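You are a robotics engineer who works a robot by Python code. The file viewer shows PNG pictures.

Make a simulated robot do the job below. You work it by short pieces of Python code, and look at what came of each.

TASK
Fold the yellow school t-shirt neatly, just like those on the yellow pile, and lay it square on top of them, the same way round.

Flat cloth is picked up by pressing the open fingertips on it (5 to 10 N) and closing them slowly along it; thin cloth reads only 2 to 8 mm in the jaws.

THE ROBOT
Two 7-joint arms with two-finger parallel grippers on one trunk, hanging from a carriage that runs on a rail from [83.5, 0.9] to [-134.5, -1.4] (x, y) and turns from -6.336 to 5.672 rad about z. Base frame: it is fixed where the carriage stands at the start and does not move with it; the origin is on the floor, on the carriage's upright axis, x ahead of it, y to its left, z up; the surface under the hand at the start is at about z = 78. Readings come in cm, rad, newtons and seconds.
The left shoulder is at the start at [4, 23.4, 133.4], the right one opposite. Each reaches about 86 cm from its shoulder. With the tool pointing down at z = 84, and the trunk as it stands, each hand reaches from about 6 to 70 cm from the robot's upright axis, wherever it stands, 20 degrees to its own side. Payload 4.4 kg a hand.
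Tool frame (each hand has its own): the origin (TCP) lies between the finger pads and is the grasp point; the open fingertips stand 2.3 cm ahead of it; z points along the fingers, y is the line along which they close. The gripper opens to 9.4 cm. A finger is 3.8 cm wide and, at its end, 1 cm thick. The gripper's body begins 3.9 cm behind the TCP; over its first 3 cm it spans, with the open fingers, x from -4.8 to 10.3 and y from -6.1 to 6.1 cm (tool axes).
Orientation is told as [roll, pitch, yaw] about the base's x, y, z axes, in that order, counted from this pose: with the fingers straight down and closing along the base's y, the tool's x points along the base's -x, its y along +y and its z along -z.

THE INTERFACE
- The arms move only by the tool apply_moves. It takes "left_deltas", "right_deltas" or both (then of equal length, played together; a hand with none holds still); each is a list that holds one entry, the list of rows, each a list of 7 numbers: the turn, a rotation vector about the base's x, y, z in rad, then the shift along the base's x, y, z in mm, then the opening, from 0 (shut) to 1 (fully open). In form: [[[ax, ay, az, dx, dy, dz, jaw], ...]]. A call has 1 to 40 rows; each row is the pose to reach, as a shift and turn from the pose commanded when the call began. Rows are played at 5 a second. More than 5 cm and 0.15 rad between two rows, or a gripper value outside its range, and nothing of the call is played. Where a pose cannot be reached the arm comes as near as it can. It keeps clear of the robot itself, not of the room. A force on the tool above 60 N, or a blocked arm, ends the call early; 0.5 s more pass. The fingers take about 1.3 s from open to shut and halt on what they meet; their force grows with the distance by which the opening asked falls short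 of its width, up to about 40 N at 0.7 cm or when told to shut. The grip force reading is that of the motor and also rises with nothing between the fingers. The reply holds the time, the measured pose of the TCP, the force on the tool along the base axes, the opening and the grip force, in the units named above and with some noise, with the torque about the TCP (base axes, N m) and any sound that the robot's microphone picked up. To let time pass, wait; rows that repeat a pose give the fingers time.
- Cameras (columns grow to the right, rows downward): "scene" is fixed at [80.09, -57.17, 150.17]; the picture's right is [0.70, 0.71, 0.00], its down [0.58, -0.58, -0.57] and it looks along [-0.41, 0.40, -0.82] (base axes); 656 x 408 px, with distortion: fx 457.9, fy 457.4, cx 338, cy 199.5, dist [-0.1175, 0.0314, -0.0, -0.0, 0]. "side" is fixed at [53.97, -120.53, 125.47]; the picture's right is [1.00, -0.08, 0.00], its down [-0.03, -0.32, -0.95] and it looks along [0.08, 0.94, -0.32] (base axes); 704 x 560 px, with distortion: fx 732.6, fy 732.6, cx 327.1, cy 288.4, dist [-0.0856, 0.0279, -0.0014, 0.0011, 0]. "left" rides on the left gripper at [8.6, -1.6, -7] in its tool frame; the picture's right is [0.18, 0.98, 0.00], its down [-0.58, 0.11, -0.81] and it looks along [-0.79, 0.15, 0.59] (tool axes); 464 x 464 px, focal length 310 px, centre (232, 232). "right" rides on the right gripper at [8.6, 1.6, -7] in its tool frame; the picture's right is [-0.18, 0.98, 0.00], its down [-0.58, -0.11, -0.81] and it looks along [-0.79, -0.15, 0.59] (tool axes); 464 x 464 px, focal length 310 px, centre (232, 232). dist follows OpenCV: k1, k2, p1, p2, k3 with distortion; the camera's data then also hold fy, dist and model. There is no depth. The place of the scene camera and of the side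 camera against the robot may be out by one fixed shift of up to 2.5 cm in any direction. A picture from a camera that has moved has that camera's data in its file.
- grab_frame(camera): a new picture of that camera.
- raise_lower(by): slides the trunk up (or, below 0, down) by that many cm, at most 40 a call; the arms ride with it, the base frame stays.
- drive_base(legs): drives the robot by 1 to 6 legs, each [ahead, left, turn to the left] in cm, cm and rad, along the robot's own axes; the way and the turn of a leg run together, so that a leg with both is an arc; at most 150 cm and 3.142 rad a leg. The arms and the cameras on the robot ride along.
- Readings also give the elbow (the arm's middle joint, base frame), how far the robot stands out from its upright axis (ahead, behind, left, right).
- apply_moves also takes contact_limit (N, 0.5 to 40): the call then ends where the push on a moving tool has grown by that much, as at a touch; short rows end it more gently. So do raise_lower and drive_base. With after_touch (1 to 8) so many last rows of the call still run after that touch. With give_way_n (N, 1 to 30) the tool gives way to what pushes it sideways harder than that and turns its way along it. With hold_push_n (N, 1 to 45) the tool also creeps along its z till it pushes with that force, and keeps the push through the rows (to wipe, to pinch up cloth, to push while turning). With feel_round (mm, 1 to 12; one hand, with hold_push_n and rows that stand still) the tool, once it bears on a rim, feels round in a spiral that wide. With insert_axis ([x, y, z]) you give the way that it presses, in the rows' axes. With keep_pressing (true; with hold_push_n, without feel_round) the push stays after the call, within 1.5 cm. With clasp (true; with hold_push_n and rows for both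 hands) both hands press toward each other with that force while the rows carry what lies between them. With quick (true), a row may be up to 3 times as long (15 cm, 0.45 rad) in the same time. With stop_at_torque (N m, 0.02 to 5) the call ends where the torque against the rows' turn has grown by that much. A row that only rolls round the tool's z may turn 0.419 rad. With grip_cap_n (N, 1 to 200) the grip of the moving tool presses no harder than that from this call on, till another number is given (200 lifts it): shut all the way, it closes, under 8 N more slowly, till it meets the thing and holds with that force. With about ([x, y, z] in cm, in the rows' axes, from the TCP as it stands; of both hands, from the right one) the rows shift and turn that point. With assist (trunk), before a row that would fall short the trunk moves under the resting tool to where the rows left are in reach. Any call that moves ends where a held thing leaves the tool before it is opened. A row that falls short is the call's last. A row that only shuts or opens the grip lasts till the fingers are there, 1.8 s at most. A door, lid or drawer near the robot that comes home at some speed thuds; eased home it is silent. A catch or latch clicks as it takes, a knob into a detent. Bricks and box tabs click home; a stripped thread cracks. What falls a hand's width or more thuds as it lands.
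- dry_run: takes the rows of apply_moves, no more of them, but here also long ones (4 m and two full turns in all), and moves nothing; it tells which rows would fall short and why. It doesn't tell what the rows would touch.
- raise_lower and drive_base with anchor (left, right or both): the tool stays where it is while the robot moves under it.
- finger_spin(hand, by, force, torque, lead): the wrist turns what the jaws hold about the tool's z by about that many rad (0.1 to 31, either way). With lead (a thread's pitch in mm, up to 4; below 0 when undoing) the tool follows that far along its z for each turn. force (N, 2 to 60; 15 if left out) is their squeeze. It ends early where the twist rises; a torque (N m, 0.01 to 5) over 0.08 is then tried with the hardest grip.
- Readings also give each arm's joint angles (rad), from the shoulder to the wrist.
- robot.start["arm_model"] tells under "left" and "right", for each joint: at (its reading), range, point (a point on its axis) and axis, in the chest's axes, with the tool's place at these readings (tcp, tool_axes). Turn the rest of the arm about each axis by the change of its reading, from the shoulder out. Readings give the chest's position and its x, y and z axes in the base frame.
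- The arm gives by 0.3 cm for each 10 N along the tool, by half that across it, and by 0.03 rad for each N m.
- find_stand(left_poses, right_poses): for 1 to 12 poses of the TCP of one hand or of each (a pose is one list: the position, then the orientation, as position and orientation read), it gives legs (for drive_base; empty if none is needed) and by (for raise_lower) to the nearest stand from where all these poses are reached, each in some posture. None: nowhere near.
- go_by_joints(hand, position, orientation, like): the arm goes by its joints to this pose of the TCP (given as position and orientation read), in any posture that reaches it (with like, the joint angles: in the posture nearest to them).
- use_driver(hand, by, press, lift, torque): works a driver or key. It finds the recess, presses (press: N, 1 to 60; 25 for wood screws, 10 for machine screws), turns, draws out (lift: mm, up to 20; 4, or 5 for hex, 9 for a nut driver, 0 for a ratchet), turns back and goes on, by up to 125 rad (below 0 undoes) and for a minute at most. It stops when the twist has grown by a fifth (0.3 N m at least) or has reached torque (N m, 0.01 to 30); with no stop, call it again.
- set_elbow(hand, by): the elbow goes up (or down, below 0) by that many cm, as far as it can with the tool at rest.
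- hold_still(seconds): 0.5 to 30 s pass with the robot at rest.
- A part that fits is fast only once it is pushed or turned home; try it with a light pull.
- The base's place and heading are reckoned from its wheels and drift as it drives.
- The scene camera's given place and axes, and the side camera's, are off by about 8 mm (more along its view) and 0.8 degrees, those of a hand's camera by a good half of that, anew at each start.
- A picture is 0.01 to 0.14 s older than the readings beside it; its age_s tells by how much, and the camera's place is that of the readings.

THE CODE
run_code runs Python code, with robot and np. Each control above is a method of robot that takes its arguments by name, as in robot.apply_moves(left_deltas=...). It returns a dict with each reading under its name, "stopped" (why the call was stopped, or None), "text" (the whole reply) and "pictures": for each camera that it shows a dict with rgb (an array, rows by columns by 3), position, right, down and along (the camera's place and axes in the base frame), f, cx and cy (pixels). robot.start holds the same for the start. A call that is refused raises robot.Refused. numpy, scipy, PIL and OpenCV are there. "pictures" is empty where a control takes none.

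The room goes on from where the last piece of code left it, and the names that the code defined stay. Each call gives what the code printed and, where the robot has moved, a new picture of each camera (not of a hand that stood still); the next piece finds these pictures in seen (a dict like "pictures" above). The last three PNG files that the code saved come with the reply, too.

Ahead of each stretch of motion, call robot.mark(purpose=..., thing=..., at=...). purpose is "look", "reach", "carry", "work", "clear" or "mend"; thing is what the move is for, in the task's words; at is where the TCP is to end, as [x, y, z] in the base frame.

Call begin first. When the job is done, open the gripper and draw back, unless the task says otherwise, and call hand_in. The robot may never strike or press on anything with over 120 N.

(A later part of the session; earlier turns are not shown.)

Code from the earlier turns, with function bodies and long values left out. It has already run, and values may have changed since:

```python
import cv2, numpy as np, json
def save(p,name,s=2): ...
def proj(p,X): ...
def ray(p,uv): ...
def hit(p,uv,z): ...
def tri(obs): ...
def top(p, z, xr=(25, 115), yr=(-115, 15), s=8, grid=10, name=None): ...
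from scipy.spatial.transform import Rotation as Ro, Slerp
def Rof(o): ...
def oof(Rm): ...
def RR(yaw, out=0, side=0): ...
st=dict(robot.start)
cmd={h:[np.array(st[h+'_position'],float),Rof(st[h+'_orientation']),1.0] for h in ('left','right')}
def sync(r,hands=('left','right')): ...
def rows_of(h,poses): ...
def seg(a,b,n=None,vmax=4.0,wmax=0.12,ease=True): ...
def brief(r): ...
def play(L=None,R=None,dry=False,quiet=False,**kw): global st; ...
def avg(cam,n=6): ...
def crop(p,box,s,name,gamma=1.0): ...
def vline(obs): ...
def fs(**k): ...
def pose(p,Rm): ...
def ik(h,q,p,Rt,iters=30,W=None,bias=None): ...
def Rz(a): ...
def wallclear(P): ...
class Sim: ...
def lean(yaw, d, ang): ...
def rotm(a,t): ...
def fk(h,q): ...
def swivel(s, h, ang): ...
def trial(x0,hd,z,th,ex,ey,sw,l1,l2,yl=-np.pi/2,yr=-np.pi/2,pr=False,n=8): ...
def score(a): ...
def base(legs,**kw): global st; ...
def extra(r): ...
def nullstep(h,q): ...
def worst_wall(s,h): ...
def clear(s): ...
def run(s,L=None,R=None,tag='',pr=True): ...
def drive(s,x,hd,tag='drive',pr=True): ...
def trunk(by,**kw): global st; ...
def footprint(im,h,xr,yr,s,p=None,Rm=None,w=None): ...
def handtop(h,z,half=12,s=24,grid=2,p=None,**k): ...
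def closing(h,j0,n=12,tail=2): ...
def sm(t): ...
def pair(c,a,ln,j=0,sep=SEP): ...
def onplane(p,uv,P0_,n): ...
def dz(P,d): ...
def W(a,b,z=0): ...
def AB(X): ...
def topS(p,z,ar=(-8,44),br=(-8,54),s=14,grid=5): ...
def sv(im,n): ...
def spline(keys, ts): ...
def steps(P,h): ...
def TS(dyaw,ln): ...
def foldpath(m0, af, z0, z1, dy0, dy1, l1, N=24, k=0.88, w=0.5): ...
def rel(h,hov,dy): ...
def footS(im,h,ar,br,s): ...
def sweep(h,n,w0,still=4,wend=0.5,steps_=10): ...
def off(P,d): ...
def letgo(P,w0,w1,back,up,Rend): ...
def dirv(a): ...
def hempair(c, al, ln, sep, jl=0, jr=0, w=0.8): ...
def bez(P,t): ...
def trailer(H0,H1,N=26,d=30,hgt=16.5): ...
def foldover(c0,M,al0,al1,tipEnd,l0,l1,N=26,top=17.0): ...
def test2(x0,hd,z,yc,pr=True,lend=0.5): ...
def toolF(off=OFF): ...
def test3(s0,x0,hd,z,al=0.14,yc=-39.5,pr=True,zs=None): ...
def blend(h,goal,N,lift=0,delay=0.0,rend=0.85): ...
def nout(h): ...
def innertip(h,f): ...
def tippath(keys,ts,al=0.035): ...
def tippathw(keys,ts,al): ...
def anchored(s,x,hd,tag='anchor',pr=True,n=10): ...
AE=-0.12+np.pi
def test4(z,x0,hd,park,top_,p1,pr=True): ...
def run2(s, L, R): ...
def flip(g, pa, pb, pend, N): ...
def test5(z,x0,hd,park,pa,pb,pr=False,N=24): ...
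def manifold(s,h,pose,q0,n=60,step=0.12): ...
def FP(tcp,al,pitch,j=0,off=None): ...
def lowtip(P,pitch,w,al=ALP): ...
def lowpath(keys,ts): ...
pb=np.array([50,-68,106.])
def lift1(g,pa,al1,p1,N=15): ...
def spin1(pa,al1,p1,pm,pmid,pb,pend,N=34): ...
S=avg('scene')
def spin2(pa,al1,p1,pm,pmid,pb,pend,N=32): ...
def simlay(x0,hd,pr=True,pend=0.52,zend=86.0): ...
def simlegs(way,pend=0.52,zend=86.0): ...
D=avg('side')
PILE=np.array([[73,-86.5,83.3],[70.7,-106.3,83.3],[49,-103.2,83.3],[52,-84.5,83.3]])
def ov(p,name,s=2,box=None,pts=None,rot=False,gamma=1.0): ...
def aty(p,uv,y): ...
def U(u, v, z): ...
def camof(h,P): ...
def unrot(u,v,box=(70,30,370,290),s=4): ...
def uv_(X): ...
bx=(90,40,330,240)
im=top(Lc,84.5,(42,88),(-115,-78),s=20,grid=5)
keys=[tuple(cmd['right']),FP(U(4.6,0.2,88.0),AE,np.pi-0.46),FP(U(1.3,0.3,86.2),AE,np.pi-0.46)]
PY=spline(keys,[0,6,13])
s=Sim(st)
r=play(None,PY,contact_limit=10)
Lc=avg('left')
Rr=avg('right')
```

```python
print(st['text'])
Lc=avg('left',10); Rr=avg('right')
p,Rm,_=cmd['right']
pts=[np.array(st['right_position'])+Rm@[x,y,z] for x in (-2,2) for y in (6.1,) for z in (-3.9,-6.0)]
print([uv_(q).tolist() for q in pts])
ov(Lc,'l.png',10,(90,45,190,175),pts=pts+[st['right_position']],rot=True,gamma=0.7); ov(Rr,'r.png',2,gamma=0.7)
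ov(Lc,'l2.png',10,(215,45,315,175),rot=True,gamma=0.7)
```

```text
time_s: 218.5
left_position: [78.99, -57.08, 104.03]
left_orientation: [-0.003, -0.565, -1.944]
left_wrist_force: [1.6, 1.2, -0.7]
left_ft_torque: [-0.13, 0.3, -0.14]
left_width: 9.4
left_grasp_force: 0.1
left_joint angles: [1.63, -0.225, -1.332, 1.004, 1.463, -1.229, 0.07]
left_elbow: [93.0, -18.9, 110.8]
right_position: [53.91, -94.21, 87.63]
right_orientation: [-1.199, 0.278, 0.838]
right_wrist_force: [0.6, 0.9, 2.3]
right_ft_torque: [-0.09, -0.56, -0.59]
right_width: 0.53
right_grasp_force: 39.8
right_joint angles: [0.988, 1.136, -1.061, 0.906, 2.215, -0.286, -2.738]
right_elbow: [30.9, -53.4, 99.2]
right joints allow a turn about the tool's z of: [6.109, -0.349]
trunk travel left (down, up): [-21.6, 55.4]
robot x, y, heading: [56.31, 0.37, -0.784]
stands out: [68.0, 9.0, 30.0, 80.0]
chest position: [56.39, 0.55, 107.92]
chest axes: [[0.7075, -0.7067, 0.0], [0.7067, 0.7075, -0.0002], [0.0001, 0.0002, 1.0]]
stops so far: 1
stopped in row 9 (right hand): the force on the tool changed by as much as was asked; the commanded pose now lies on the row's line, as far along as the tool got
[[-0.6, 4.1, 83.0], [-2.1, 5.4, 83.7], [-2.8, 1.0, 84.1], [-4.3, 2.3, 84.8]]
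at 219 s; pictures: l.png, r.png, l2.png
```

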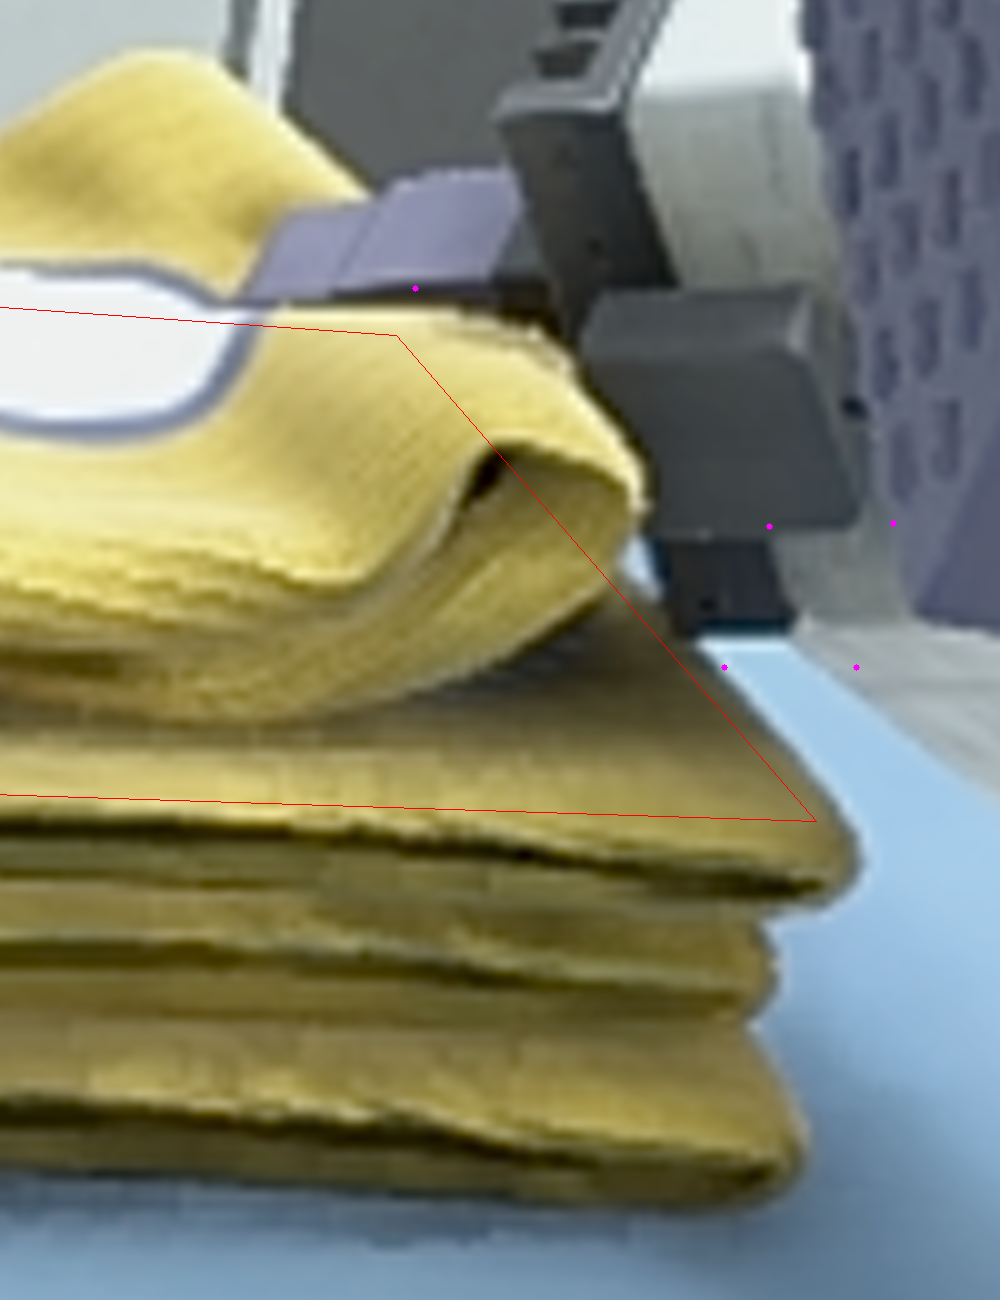

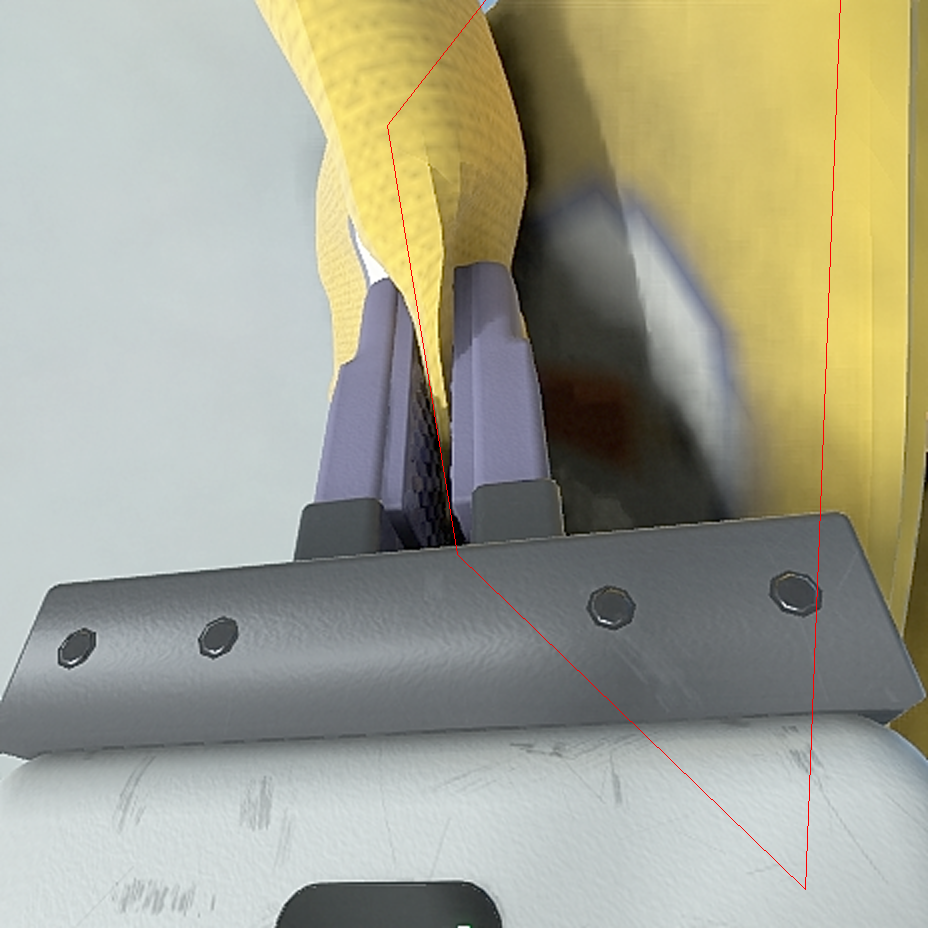

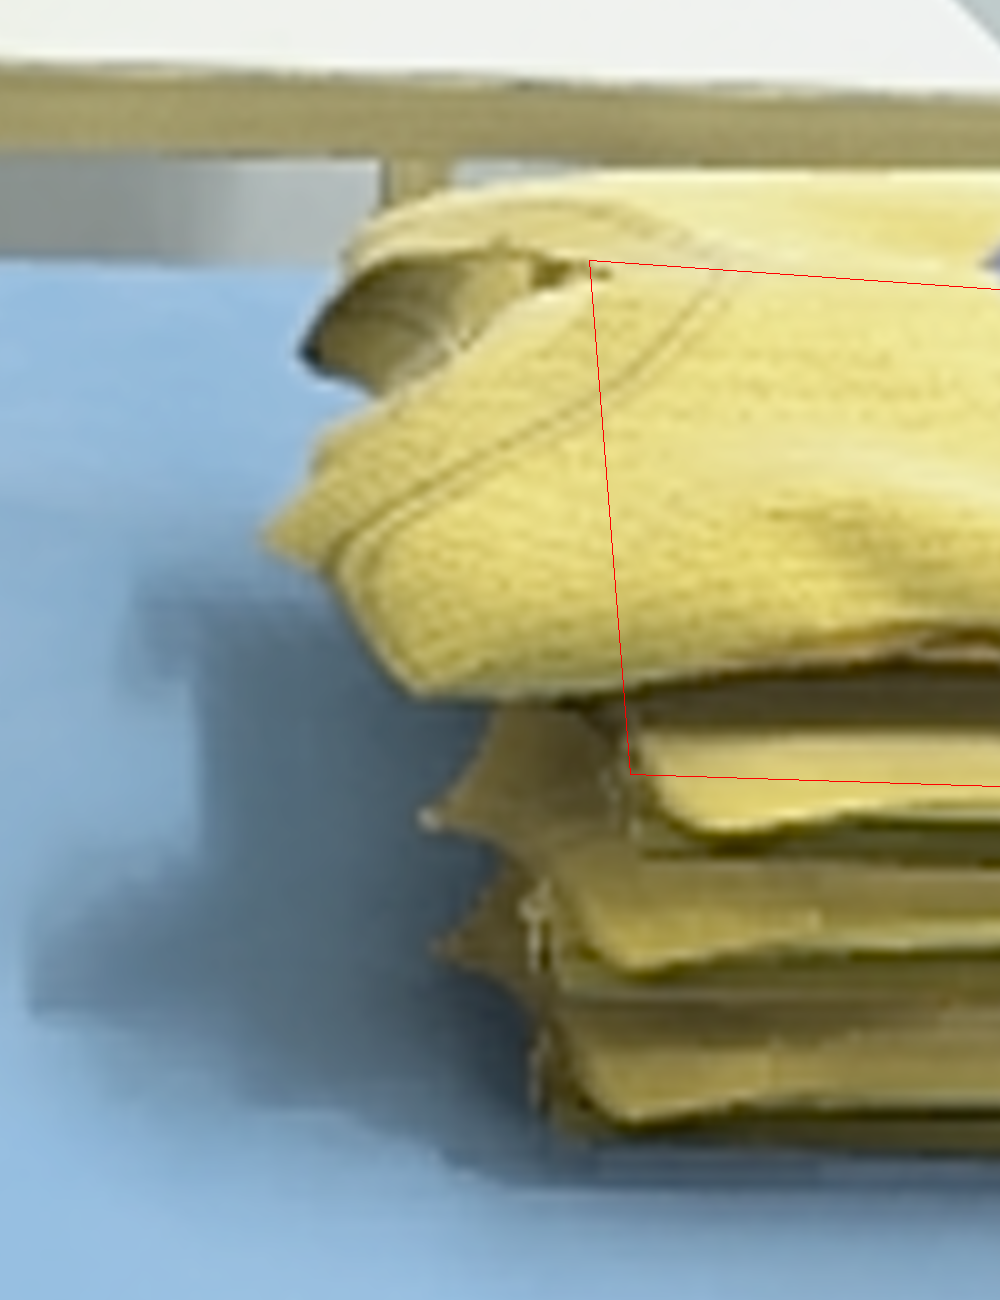

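```python
Rb_=FP(pb,AE,np.pi-0.7)[1]; tb=np.array([50.06,-67.93,105.9])
lat=np.array([np.sin(0.12),np.cos(0.12),0])
tipc=[tb+Rb_@[x,-1.27,2.3] for x in (-1.9,1.9)]
print('finger corners',proj(D,np.array(tipc)).round(1),proj(S,np.array(tipc)).round(1),[(q-tb)@lat for q in tipc])
for a,b in (((257.3,344),(56,386)),((259,327),(55,372)),((229,327),(10,372))):
    X,e=tri([(D,a),(S,b)]); print(X.round(1),np.round(e,2),round((X-tb)@lat,2))
print('pile pencil',uv_(hit(Rr,(295,205),83.2)),uv_(hit(Rr,(270,200),83.2)),'ring far',uv_(hit(Rr,(299,90),83.2)),'end',uv_(hit(Rr,(452,150),82.6)))
for nm,uv,zs in (('near edge',(560,655),(84,85)),('near edge 3',(820,685),(83.3,84,85)),('shadow',(560,688),(83.2,)),('pile edge',(560,725),(83.0,)),('shoulder',(285,672),(83,84,85)),('fold corner',(1020,575),(86,87,88)),('far fold corner',(780,352),(87,88,89,90)),('tip',(207,595),(83,84,85)),('far tip',(225,502),(83,84,85)),('print end',(570,458),(86,87,88)),('print near',(745,543),(85,86,87))):
    print(nm,[uv_(hit(Lc,unrot(*uv,bx,5),z)).tolist() for z in zs])
```

```text
finger corners [[260.1 325. ]
 [229.6 320.4]] [[ 70.8 365.3]
 [ 29.4 363.9]] [np.float64(0.08119903860375499), np.float64(-2.9132418251017875)]
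[ 53.2 -70.5 104.2] [0.31 0.31] -2.22
[ 53.  -69.7 105.4] [0.09 0.09] -1.36
[ 50.9 -72.7 106.8] [0.22 0.22] -4.66
pile pencil [ 7.2  0.9 83.2] [10.1  1.  83.2] ring far [ 6.  -4.3 83.2] end [-0.4 -1.4 82.6]
near edge [[16.7, 7.7, 84.0], [17.2, 9.7, 85.0]]
near edge 3 [[8.7, 7.3, 83.3], [9.2, 8.7, 84.0], [10.0, 10.7, 85.0]]
shadow [[16.7, 8.1, 83.2]]
pile edge [[16.9, 9.8, 83.0]]
shoulder [[24.7, 7.5, 83.0], [24.7, 9.5, 84.0], [24.7, 11.4, 85.0]]
fold corner [[1.5, 4.8, 86.0], [2.8, 7.2, 87.0], [4.0, 9.6, 88.0]]
far fold corner [[3.4, -16.3, 87.0], [4.6, -12.6, 88.0], [5.8, -8.9, 89.0], [7.0, -5.2, 90.0]]
tip [[27.3, 2.8, 83.0], [27.2, 5.0, 84.0], [27.1, 7.2, 85.0]]
far tip [[27.2, -4.9, 83.0], [27.2, -2.4, 84.0], [27.1, 0.1, 85.0]]
print end [[15.0, -3.4, 86.0], [15.5, -0.6, 87.0], [16.0, 2.3, 88.0]]
print near [[9.5, 1.0, 85.0], [10.3, 3.5, 86.0], [11.1, 6.0, 87.0]]
at 219 s; pictures: none, as the robot has not moved
```

```python
keys=[tuple(cmd['right']),FP(U(1.7,1.0,87.8),AE,np.pi-0.46),FP(U(0.6,1.35,87.2),AE,np.pi-0.46),FP(U(0.3,1.4,86.2),AE,np.pi-0.46)]
PY=spline(keys,[0,4,7,10]); print(steps(PY,'right'))
s=Sim(st); print(run2(s,None,PY),s.q['right'].round(2))
robot.mark(purpose="carry",thing="folded yellow school t-shirt",at=[float(x) for x in PY[-1][0].round(1)])
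r=play(None,PY,contact_limit=8); extra(r); print(r['right_joint angles'])
Lc=avg('left'); Rr=avg('right')
ov(Lc,'l.png',5,(90,40,330,240),rot=True)
```

```text
(np.float64(0.6), np.float64(0.001))
(np.float64(9.272035961477792e-05), array([ 5.35672904, 31.7023079 , 10.01332335,  7.35695545,  9.91477015]), 0.23, np.float64(0.039976225316580516)) [ 0.79  1.21 -0.89  1.01  2.24 -0.27 -2.78]
t 221.6 stopped None
left [79.03, -57.11, 104.03] [-0.003, -0.565, -1.944] F [1.6, 1.5, -1.4] w 9.4 g 0.0 elb [93.1, -18.9, 110.8]
right [50.8, -92.53, 86.36] [-1.204, 0.276, 0.843] F [2.4, 1.0, 7.4] w 0.53 g 39.7 elb [27.6, -51.8, 98.0]
  ! stops so far: 1
[0.777, 1.196, -0.846, 1.002, 2.217, -0.286, -2.777]
at 222 s; pictures: scene, right, side, l.png
```

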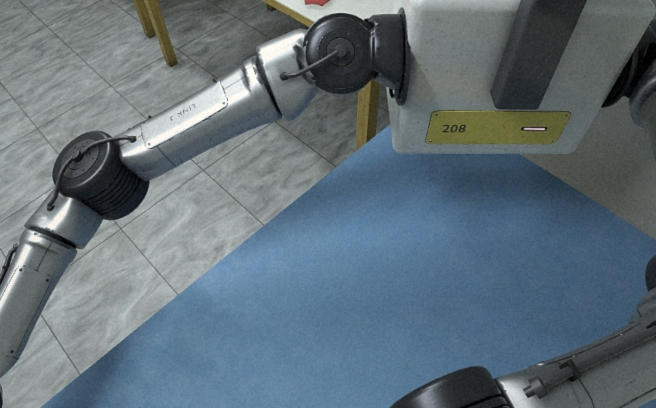

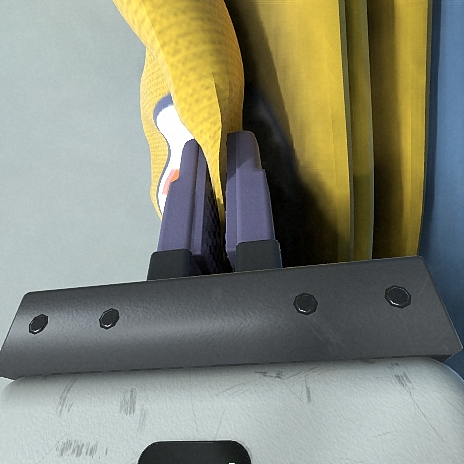

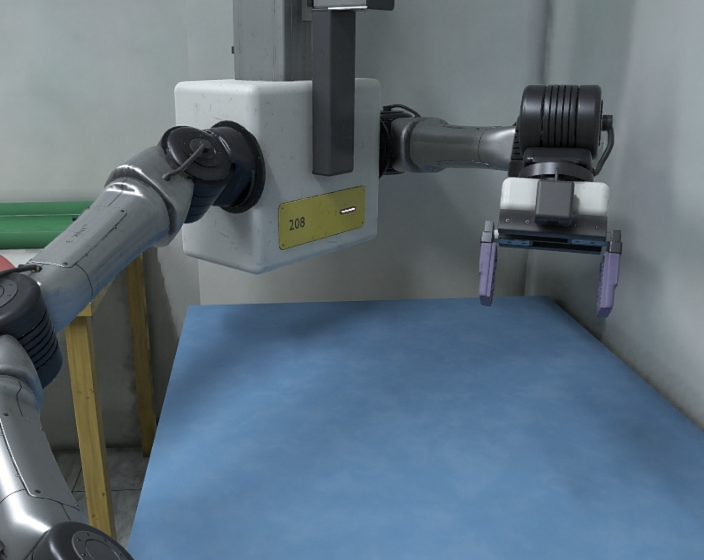

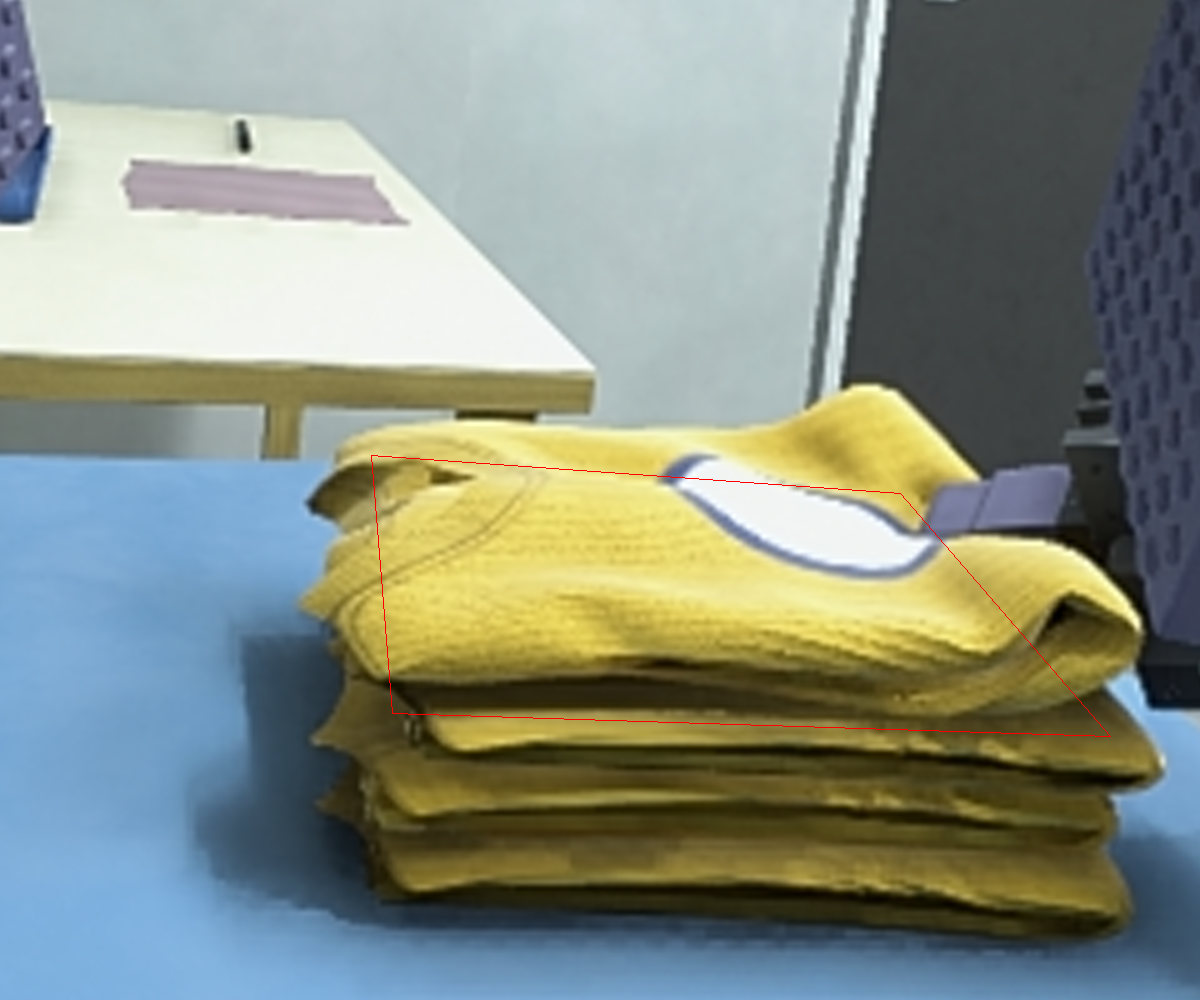

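```python
Lc=avg('left',10); Rr=avg('right',8)
for nm,uv,z in (('top end',(345,120),82.5),('top end',(348,240),82.5),('top end',(340,10),82.5),('mid end',(373,120),80.7),('mid end',(372,240),80.7),('bot end',(430,120),78.9),('bot end',(420,240),78.9)):
    print(nm,uv_(hit(Rr,uv,z)))
for nm,uv,zs in (('near edge',(560,680),(84,85)),('near edge 3',(930,712),(83.3,84,85)),('shadow',(560,705),(83.2,)),('pile edge',(560,738),(83.0,)),('pile corner',(450,748),(82.7,)),('pile fold corner',(1163,770),(82.5,)),('shoulder',(385,680),(83,84,85)),('fold corner',(1140,625),(85,86,87)),('far fold corner',(865,385),(86,87,88,89)),('tip',(300,603),(83,84,85)),('far tip',(307,502),(83,84,85)),('print end',(660,475),(86,87,88))):
    print(nm,[uv_(hit(Lc,unrot(*uv,bx,5),z)).tolist() for z in zs])
Rm=cmd['right'][1]; t_=np.array(st['right_position'])
for nm,q in (('plate low',[-2,6.1,-3.9]),('plate mid',[-2,4,-3.9]),('box',[-4.8,1.5,-3.9]),('low finger',[-1.9,1.3,2.3]),('low finger2',[1.9,1.3,2.3]),('low finger step',[-1.9,2.0,0]),('carrier',[-1.9,2.6,-2.5])): print(nm,uv_(t_+Rm@q))
crop(Rr,(100,0,464,280),3,'r.png',0.6)
print(st['right_wrist_force'],st['right_ft_torque'])
```

```text
top end [-1.  -1.4 82.5]
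top end [-0.8  2.8 82.5]
top end [-1.  -4.5 82.5]
mid end [-0.3 -1.3 80.7]
mid end [-0.1  3.4 80.7]
bot end [-1.1 -1.  78.9]
bot end [-0.8  3.7 78.9]
near edge [[17.0, 9.1, 84.0], [17.4, 11.1, 85.0]]
near edge 3 [[5.8, 8.6, 83.3], [6.4, 9.9, 84.0], [7.3, 11.8, 85.0]]
shadow [[16.9, 9.0, 83.2]]
pile edge [[17.1, 10.4, 83.0]]
pile corner [[20.2, 10.6, 82.7]]
pile fold corner [[-0.9, 9.8, 82.5]]
shoulder [[21.9, 7.6, 83.0], [22.0, 9.6, 84.0], [22.2, 11.5, 85.0]]
fold corner [[-2.1, 5.7, 85.0], [-0.8, 7.9, 86.0], [0.6, 10.1, 87.0]]
far fold corner [[-0.4, -15.6, 86.0], [0.9, -12.1, 87.0], [2.3, -8.7, 88.0], [3.6, -5.2, 89.0]]
tip [[24.4, 2.9, 83.0], [24.5, 5.1, 84.0], [24.5, 7.3, 85.0]]
far tip [[24.3, -5.5, 83.0], [24.4, -2.9, 84.0], [24.4, -0.4, 85.0]]
print end [[11.9, -2.4, 86.0], [12.6, 0.4, 87.0], [13.3, 3.2, 88.0]]
plate low [-3.9  5.4 81.7]
plate mid [-3.   5.4 83.6]
box [-0.3  7.6 85.1]
low finger [ 2.5  1.5 83.9]
low finger2 [ 0.4 -1.5 84.9]
low finger step [ 0.6  2.9 84. ]
carrier [-1.4  4.5 84.4]
[2.4, 1.0, 7.4] [-0.07, -0.63, -0.48]
at 222 s; pictures: r.png
```

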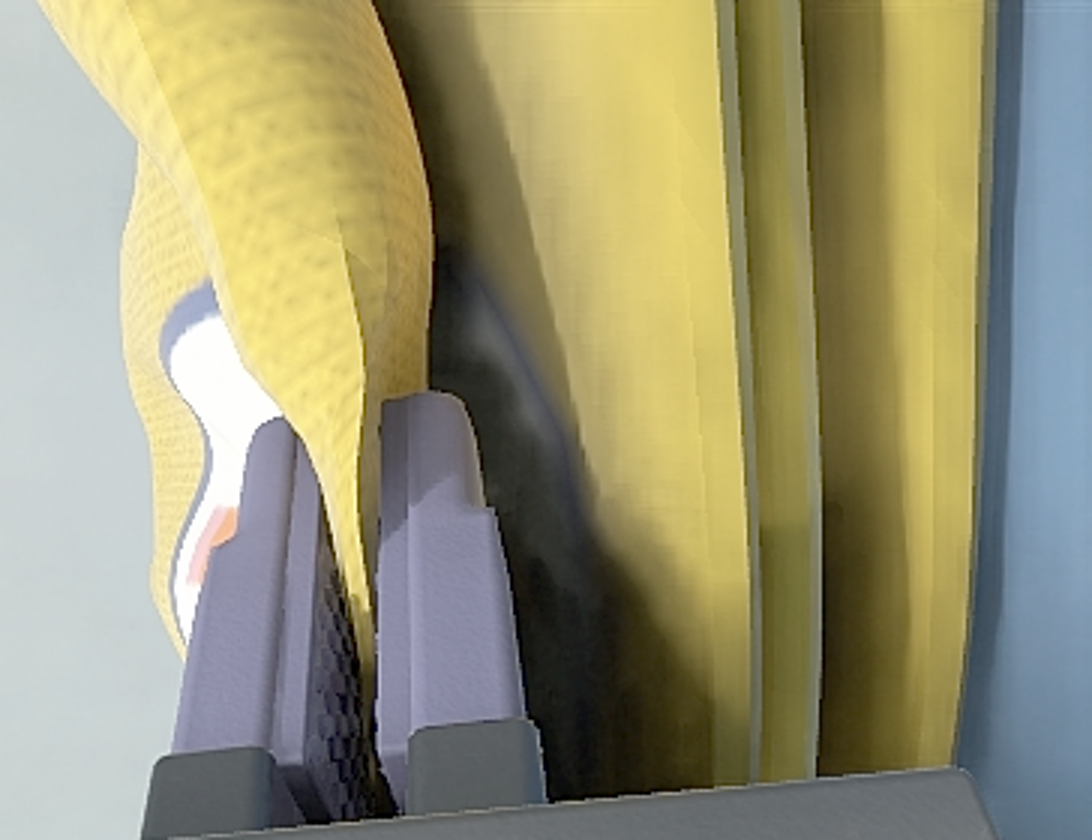

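```python
p0,Rm,_=cmd['right']; p0=np.array(st['right_position']); nn=Rm[:,1]*np.sign(Rm[2,1]); eu=U(1,0,0)-U(0,0,0); ev=U(0,1,0)-U(0,0,0)
w1=3.6; q=p0+nn*(w1-0.55)/2+[0,0,0.35]
keys=[tuple(cmd['right']),(p0+nn*0.3+[0,0,0.3],Rm,2.0/9.4),(p0+nn*1.0+[0,0,0.35],Rm,w1/9.4),(q,Rm,w1/9.4),(q-0.3*eu,Rm,w1/9.4),(q-5.8*eu+1.5*ev+[0,0,0.1],Rm,w1/9.4),
      FP(U(-6,5.5,94),AE,np.pi-0.7,0.65),FP(U(3,10.5,103),AE,np.pi-1.2,1.0)]
PR=spline(keys,[0,1,3,5,6,14,20,29]); print(steps(PR,'right'),[round(x[2]*9.4,1) for x in PR[:7]])
s=Sim(st); print(run2(s,None,PR),s.q['right'].round(2))
c=camof('right',PR[-1]); print(uv_(c['position']),proj(c,PILE+[-1,0.7,2]).round(0).tolist())
r=play(None,PR,dry=True)
if 'would fall short' not in r['text']:
    robot.mark(purpose="clear",thing="folded yellow school t-shirt",at=[float(x) for x in PR[-1][0].round(1)])
    r=play(None,PR); extra(r); print(r['right_joint angles'])
    Lc=avg('left'); Rr=avg('right')
    ov(Lc,'l.png',5,bx,rot=True); ov(Rr,'r.png',2)
```

```text
(np.float64(2.1), np.float64(0.064)) [2.0, 3.1, 3.6, 3.6, 3.6, 3.6, 3.6]
(np.float64(0.0023316685855945185), array([ 5.35672904, 23.21073959, 10.01332335,  8.0858924 ,  9.90468854]), 0.22, np.float64(0.18346901291086937)) [ 1.19  1.27 -0.87  1.51  0.99 -1.29 -1.94]
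[ -2.4   8.  112.5] [[166.0, 181.0], [124.0, -29.0], [380.0, -167.0], [374.0, 152.0]]
every row is in reach
t 228.5 stopped None
left [79.04, -57.06, 104.03] [-0.003, -0.564, -1.946] F [1.9, 0.9, -2.2] w 9.4 g 0.0 elb [93.0, -18.9, 110.8]
right [54.64, -83.74, 103.0] [-0.457, 0.609, 1.175] F [-1.4, -0.8, 0.2] w 9.4 g 0.1 elb [27.8, -53.2, 104.2]
  ! stops so far: 1
[1.15, 1.246, -0.803, 1.499, 0.97, -1.316, -1.955]
at 228 s; pictures: scene, right, side, l.png, r.png
```

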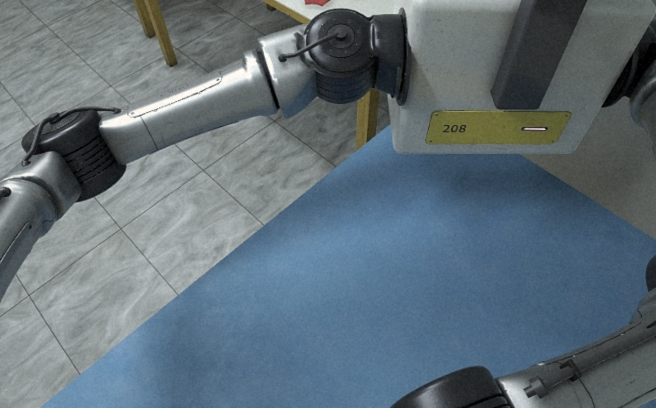

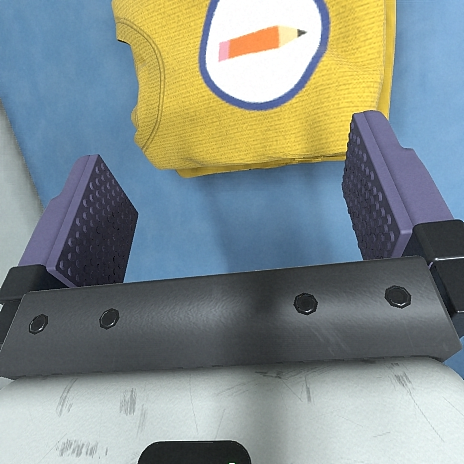

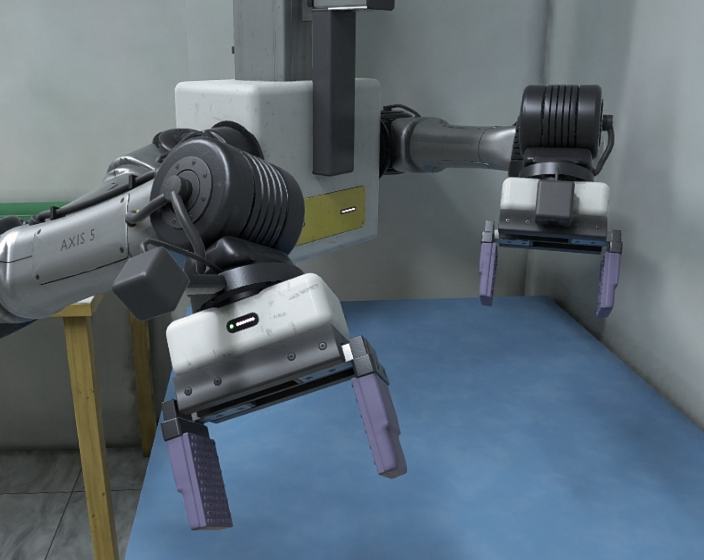

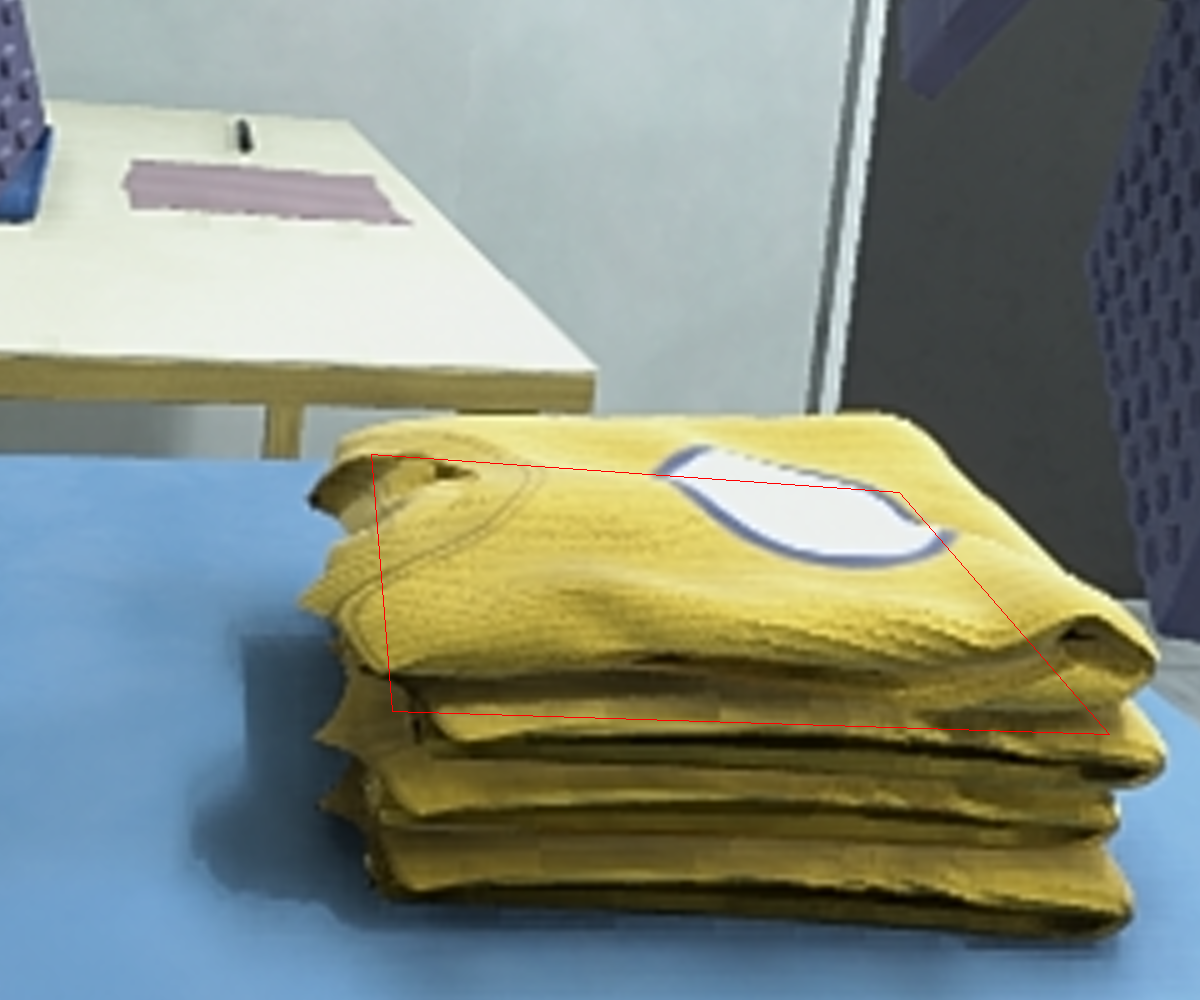

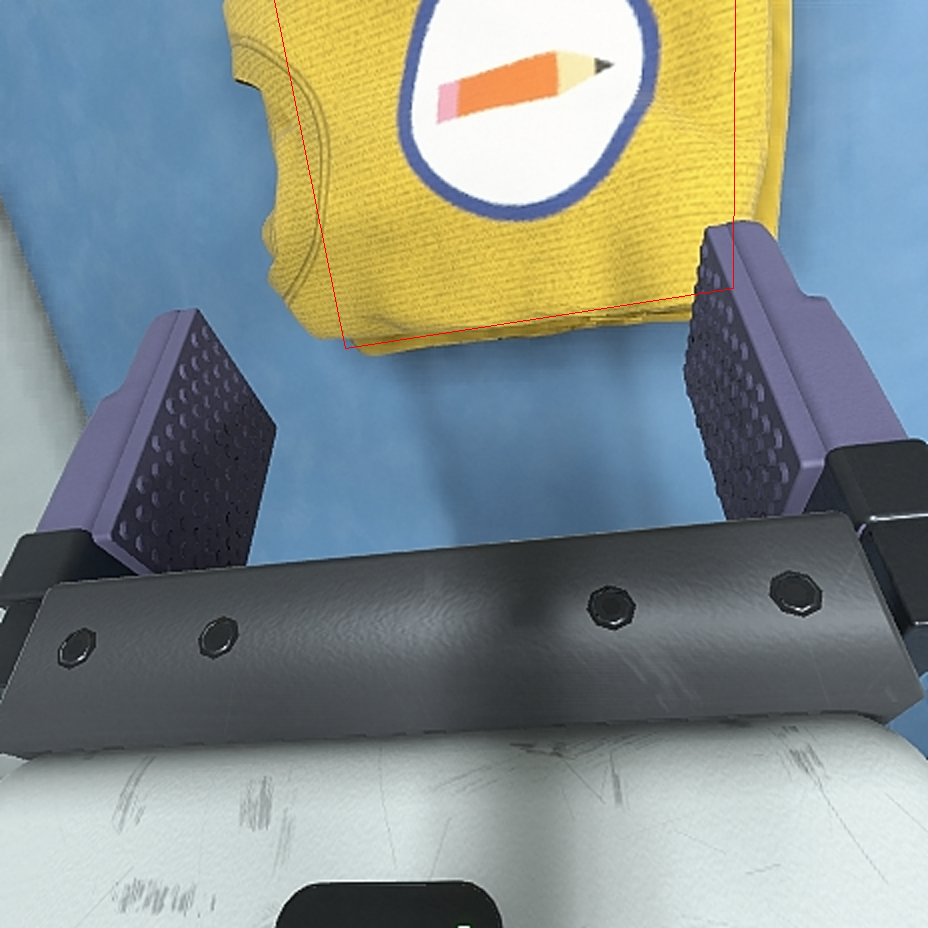

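```python
Lc=avg('left',10); Rr=avg('right',8); L_a,R_a=Lc,Rr
pairs={'near tip':((300,603),(268,280)),'far tip':((308,500),(234,78)),'shoulder':((380,672),(312,335)),'ring collar end':((662,472),(405,115)),'ring near':((860,562),(525,212)),'ring fold end':((950,535),(648,100)),'collar seam mid':((540,475),(328,175)),'pile corner':((455,742),(368,355))}
for k,(a,b) in pairs.items():
    X,e=tri([(Lc,unrot(*a,bx,5)),(Rr,(b[0]/2-0.5,b[1]/2-0.5))]); print(k,uv_(X),np.round(e,2))
sv(top(Rr,85.5,(42,82),(-112,-78),s=22,grid=5),'t.png')
crop(Rr,(90,0,420,200),4,'r.png')
```

```text
near tip [24.7  5.8 84.6] [0.39 0.39]
far tip [24.6 -4.7 83.8] [0.49 0.49]
shoulder [22.5  9.2 84.4] [0.46 0.46]
ring collar end [12.7  0.6 87.2] [0.15 0.15]
ring near [ 7.7  5.5 86.7] [0.49 0.49]
ring fold end [ 3.   2.3 86.2] [0.04 0.04]
collar seam mid [17.1  2.  87.4] [0.19 0.19]
pile corner [20.2 10.7 83. ] [0.17 0.17]
at 228 s; pictures: t.png, r.png
```

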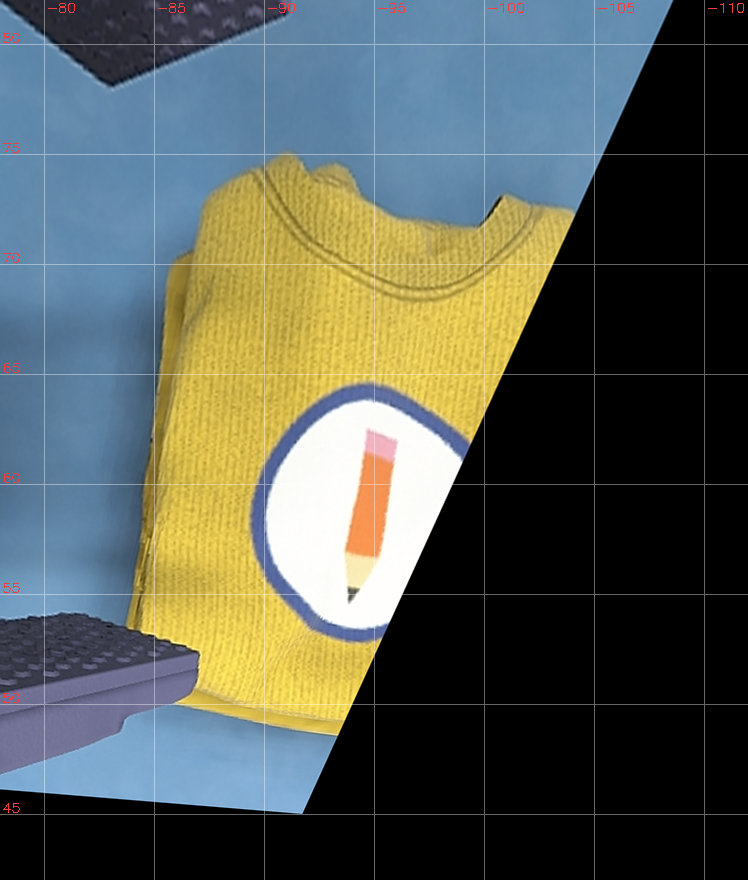

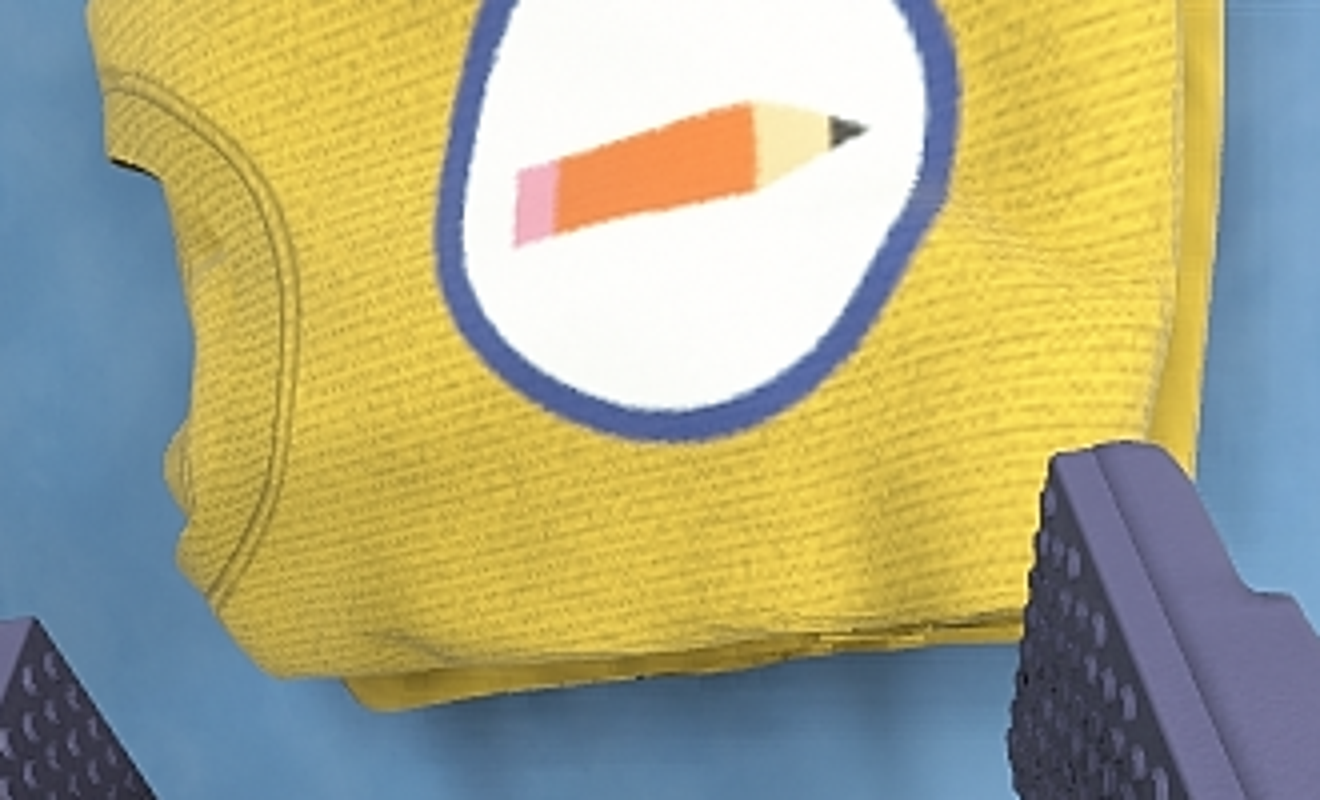

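```python
best=None
for u,v,z,pt,tl in ((6,8,110,1.4,0.08),(7,9,111,1.45,0.12),(5,10,110,1.35,0.15),(7,6,110,1.45,0.05)):
    P=FP(U(u,v,z),AE,np.pi-pt,1.0); P=(P[0],Ro.from_rotvec(-tl*eu).as_matrix()@P[1],1.0)
    c=camof('right',P); s=Sim(st); o=run2(s,None,seg(tuple(cmd['right']),P,8))
    print(uv_(c['position']),proj(c,np.array([U(25,11,85),U(25,-11,85),U(-2,-11,85),U(-2,11,85)])).round(0).tolist(),round(o[0],1),o[1].round(0),s.q['right'].round(2))
```

```text
[  2.6   6.4 120.5] [[152.0, 218.0], [121.0, 35.0], [368.0, -41.0], [376.0, 198.0]] 0.0 [ 5. 22. 10. 20. 10.] [ 1.41  1.06 -0.87  1.29  0.77 -1.53 -2.18]
[  4.1   7.8 121.8] [[151.0, 219.0], [123.0, 39.0], [361.0, -26.0], [371.0, 197.0]] 0.0 [ 5. 20. 10. 20. 10.] [ 1.43  1.04 -0.89  1.32  0.71 -1.57 -2.17]
[  1.1   9.1 120.5] [[157.0, 214.0], [135.0, 39.0], [371.0, -38.0], [379.0, 197.0]] 0.0 [ 5. 21. 10. 21. 10.] [ 1.34  1.14 -0.84  1.46  0.77 -1.49 -2.07]
[  4.1   4.1 120.6] [[149.0, 229.0], [114.0, 43.0], [365.0, -26.0], [373.0, 209.0]] 0.0 [ 5. 23. 10. 20. 10.] [ 1.47  0.98 -0.9   1.13  0.74 -1.53 -2.27]
at 228 s; pictures: none, as the robot has not moved
```

```python
P=FP(U(9,7,112),AE,np.pi-1.55,1.0); P=(P[0],Ro.from_rotvec(-0.2*eu).as_matrix()@P[1],1.0)
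c=camof('right',P); PV=seg(tuple(cmd['right']),P,9); s=Sim(st); o=run2(s,None,PV)
print(uv_(c['position']),proj(c,np.array([U(25,11,85),U(25,-11,85),U(-2,-11,85),U(-2,11,85)])).round(0).tolist(),round(o[0],1),o[1].round(0),s.q['right'].round(2),steps(PV,'right'))
r=play(None,PV,dry=True)
if 'would fall short' not in r['text']:
    robot.mark(purpose="clear",thing="folded yellow school t-shirt",at=[float(x) for x in P[0].round(1)])
    r=play(None,PV); extra(r)
    Rr=avg('right',8); Lc=avg('left',8)
    crop(Rr,(80,0,420,280),4,'r.png'); sv(top(Rr,85,(42,82),(-112,-78),s=22,grid=5),'t.png')
```

```text
[  7.2   6.7 123.1] [[148.0, 253.0], [125.0, 81.0], [348.0, 36.0], [365.0, 232.0]] 0.0 [ 5. 19. 10. 20. 10.] [ 1.5   0.95 -0.96  1.19  0.58 -1.55 -2.24] (np.float64(1.6), np.float64(0.058))
every row is in reach
t 230.6 stopped None
left [79.03, -57.07, 104.03] [-0.004, -0.565, -1.946] F [0.8, 1.6, -1.6] w 9.4 g 0.2 elb [93.0, -18.9, 110.8]
right [60.09, -88.01, 111.93] [-0.031, 0.862, 1.433] F [-1.5, -1.4, 1.2] w 9.4 g 0.1 elb [39.4, -56.3, 107.9]
  ! stops so far: 1
at 231 s; pictures: scene, right, side, r.png, t.png
```

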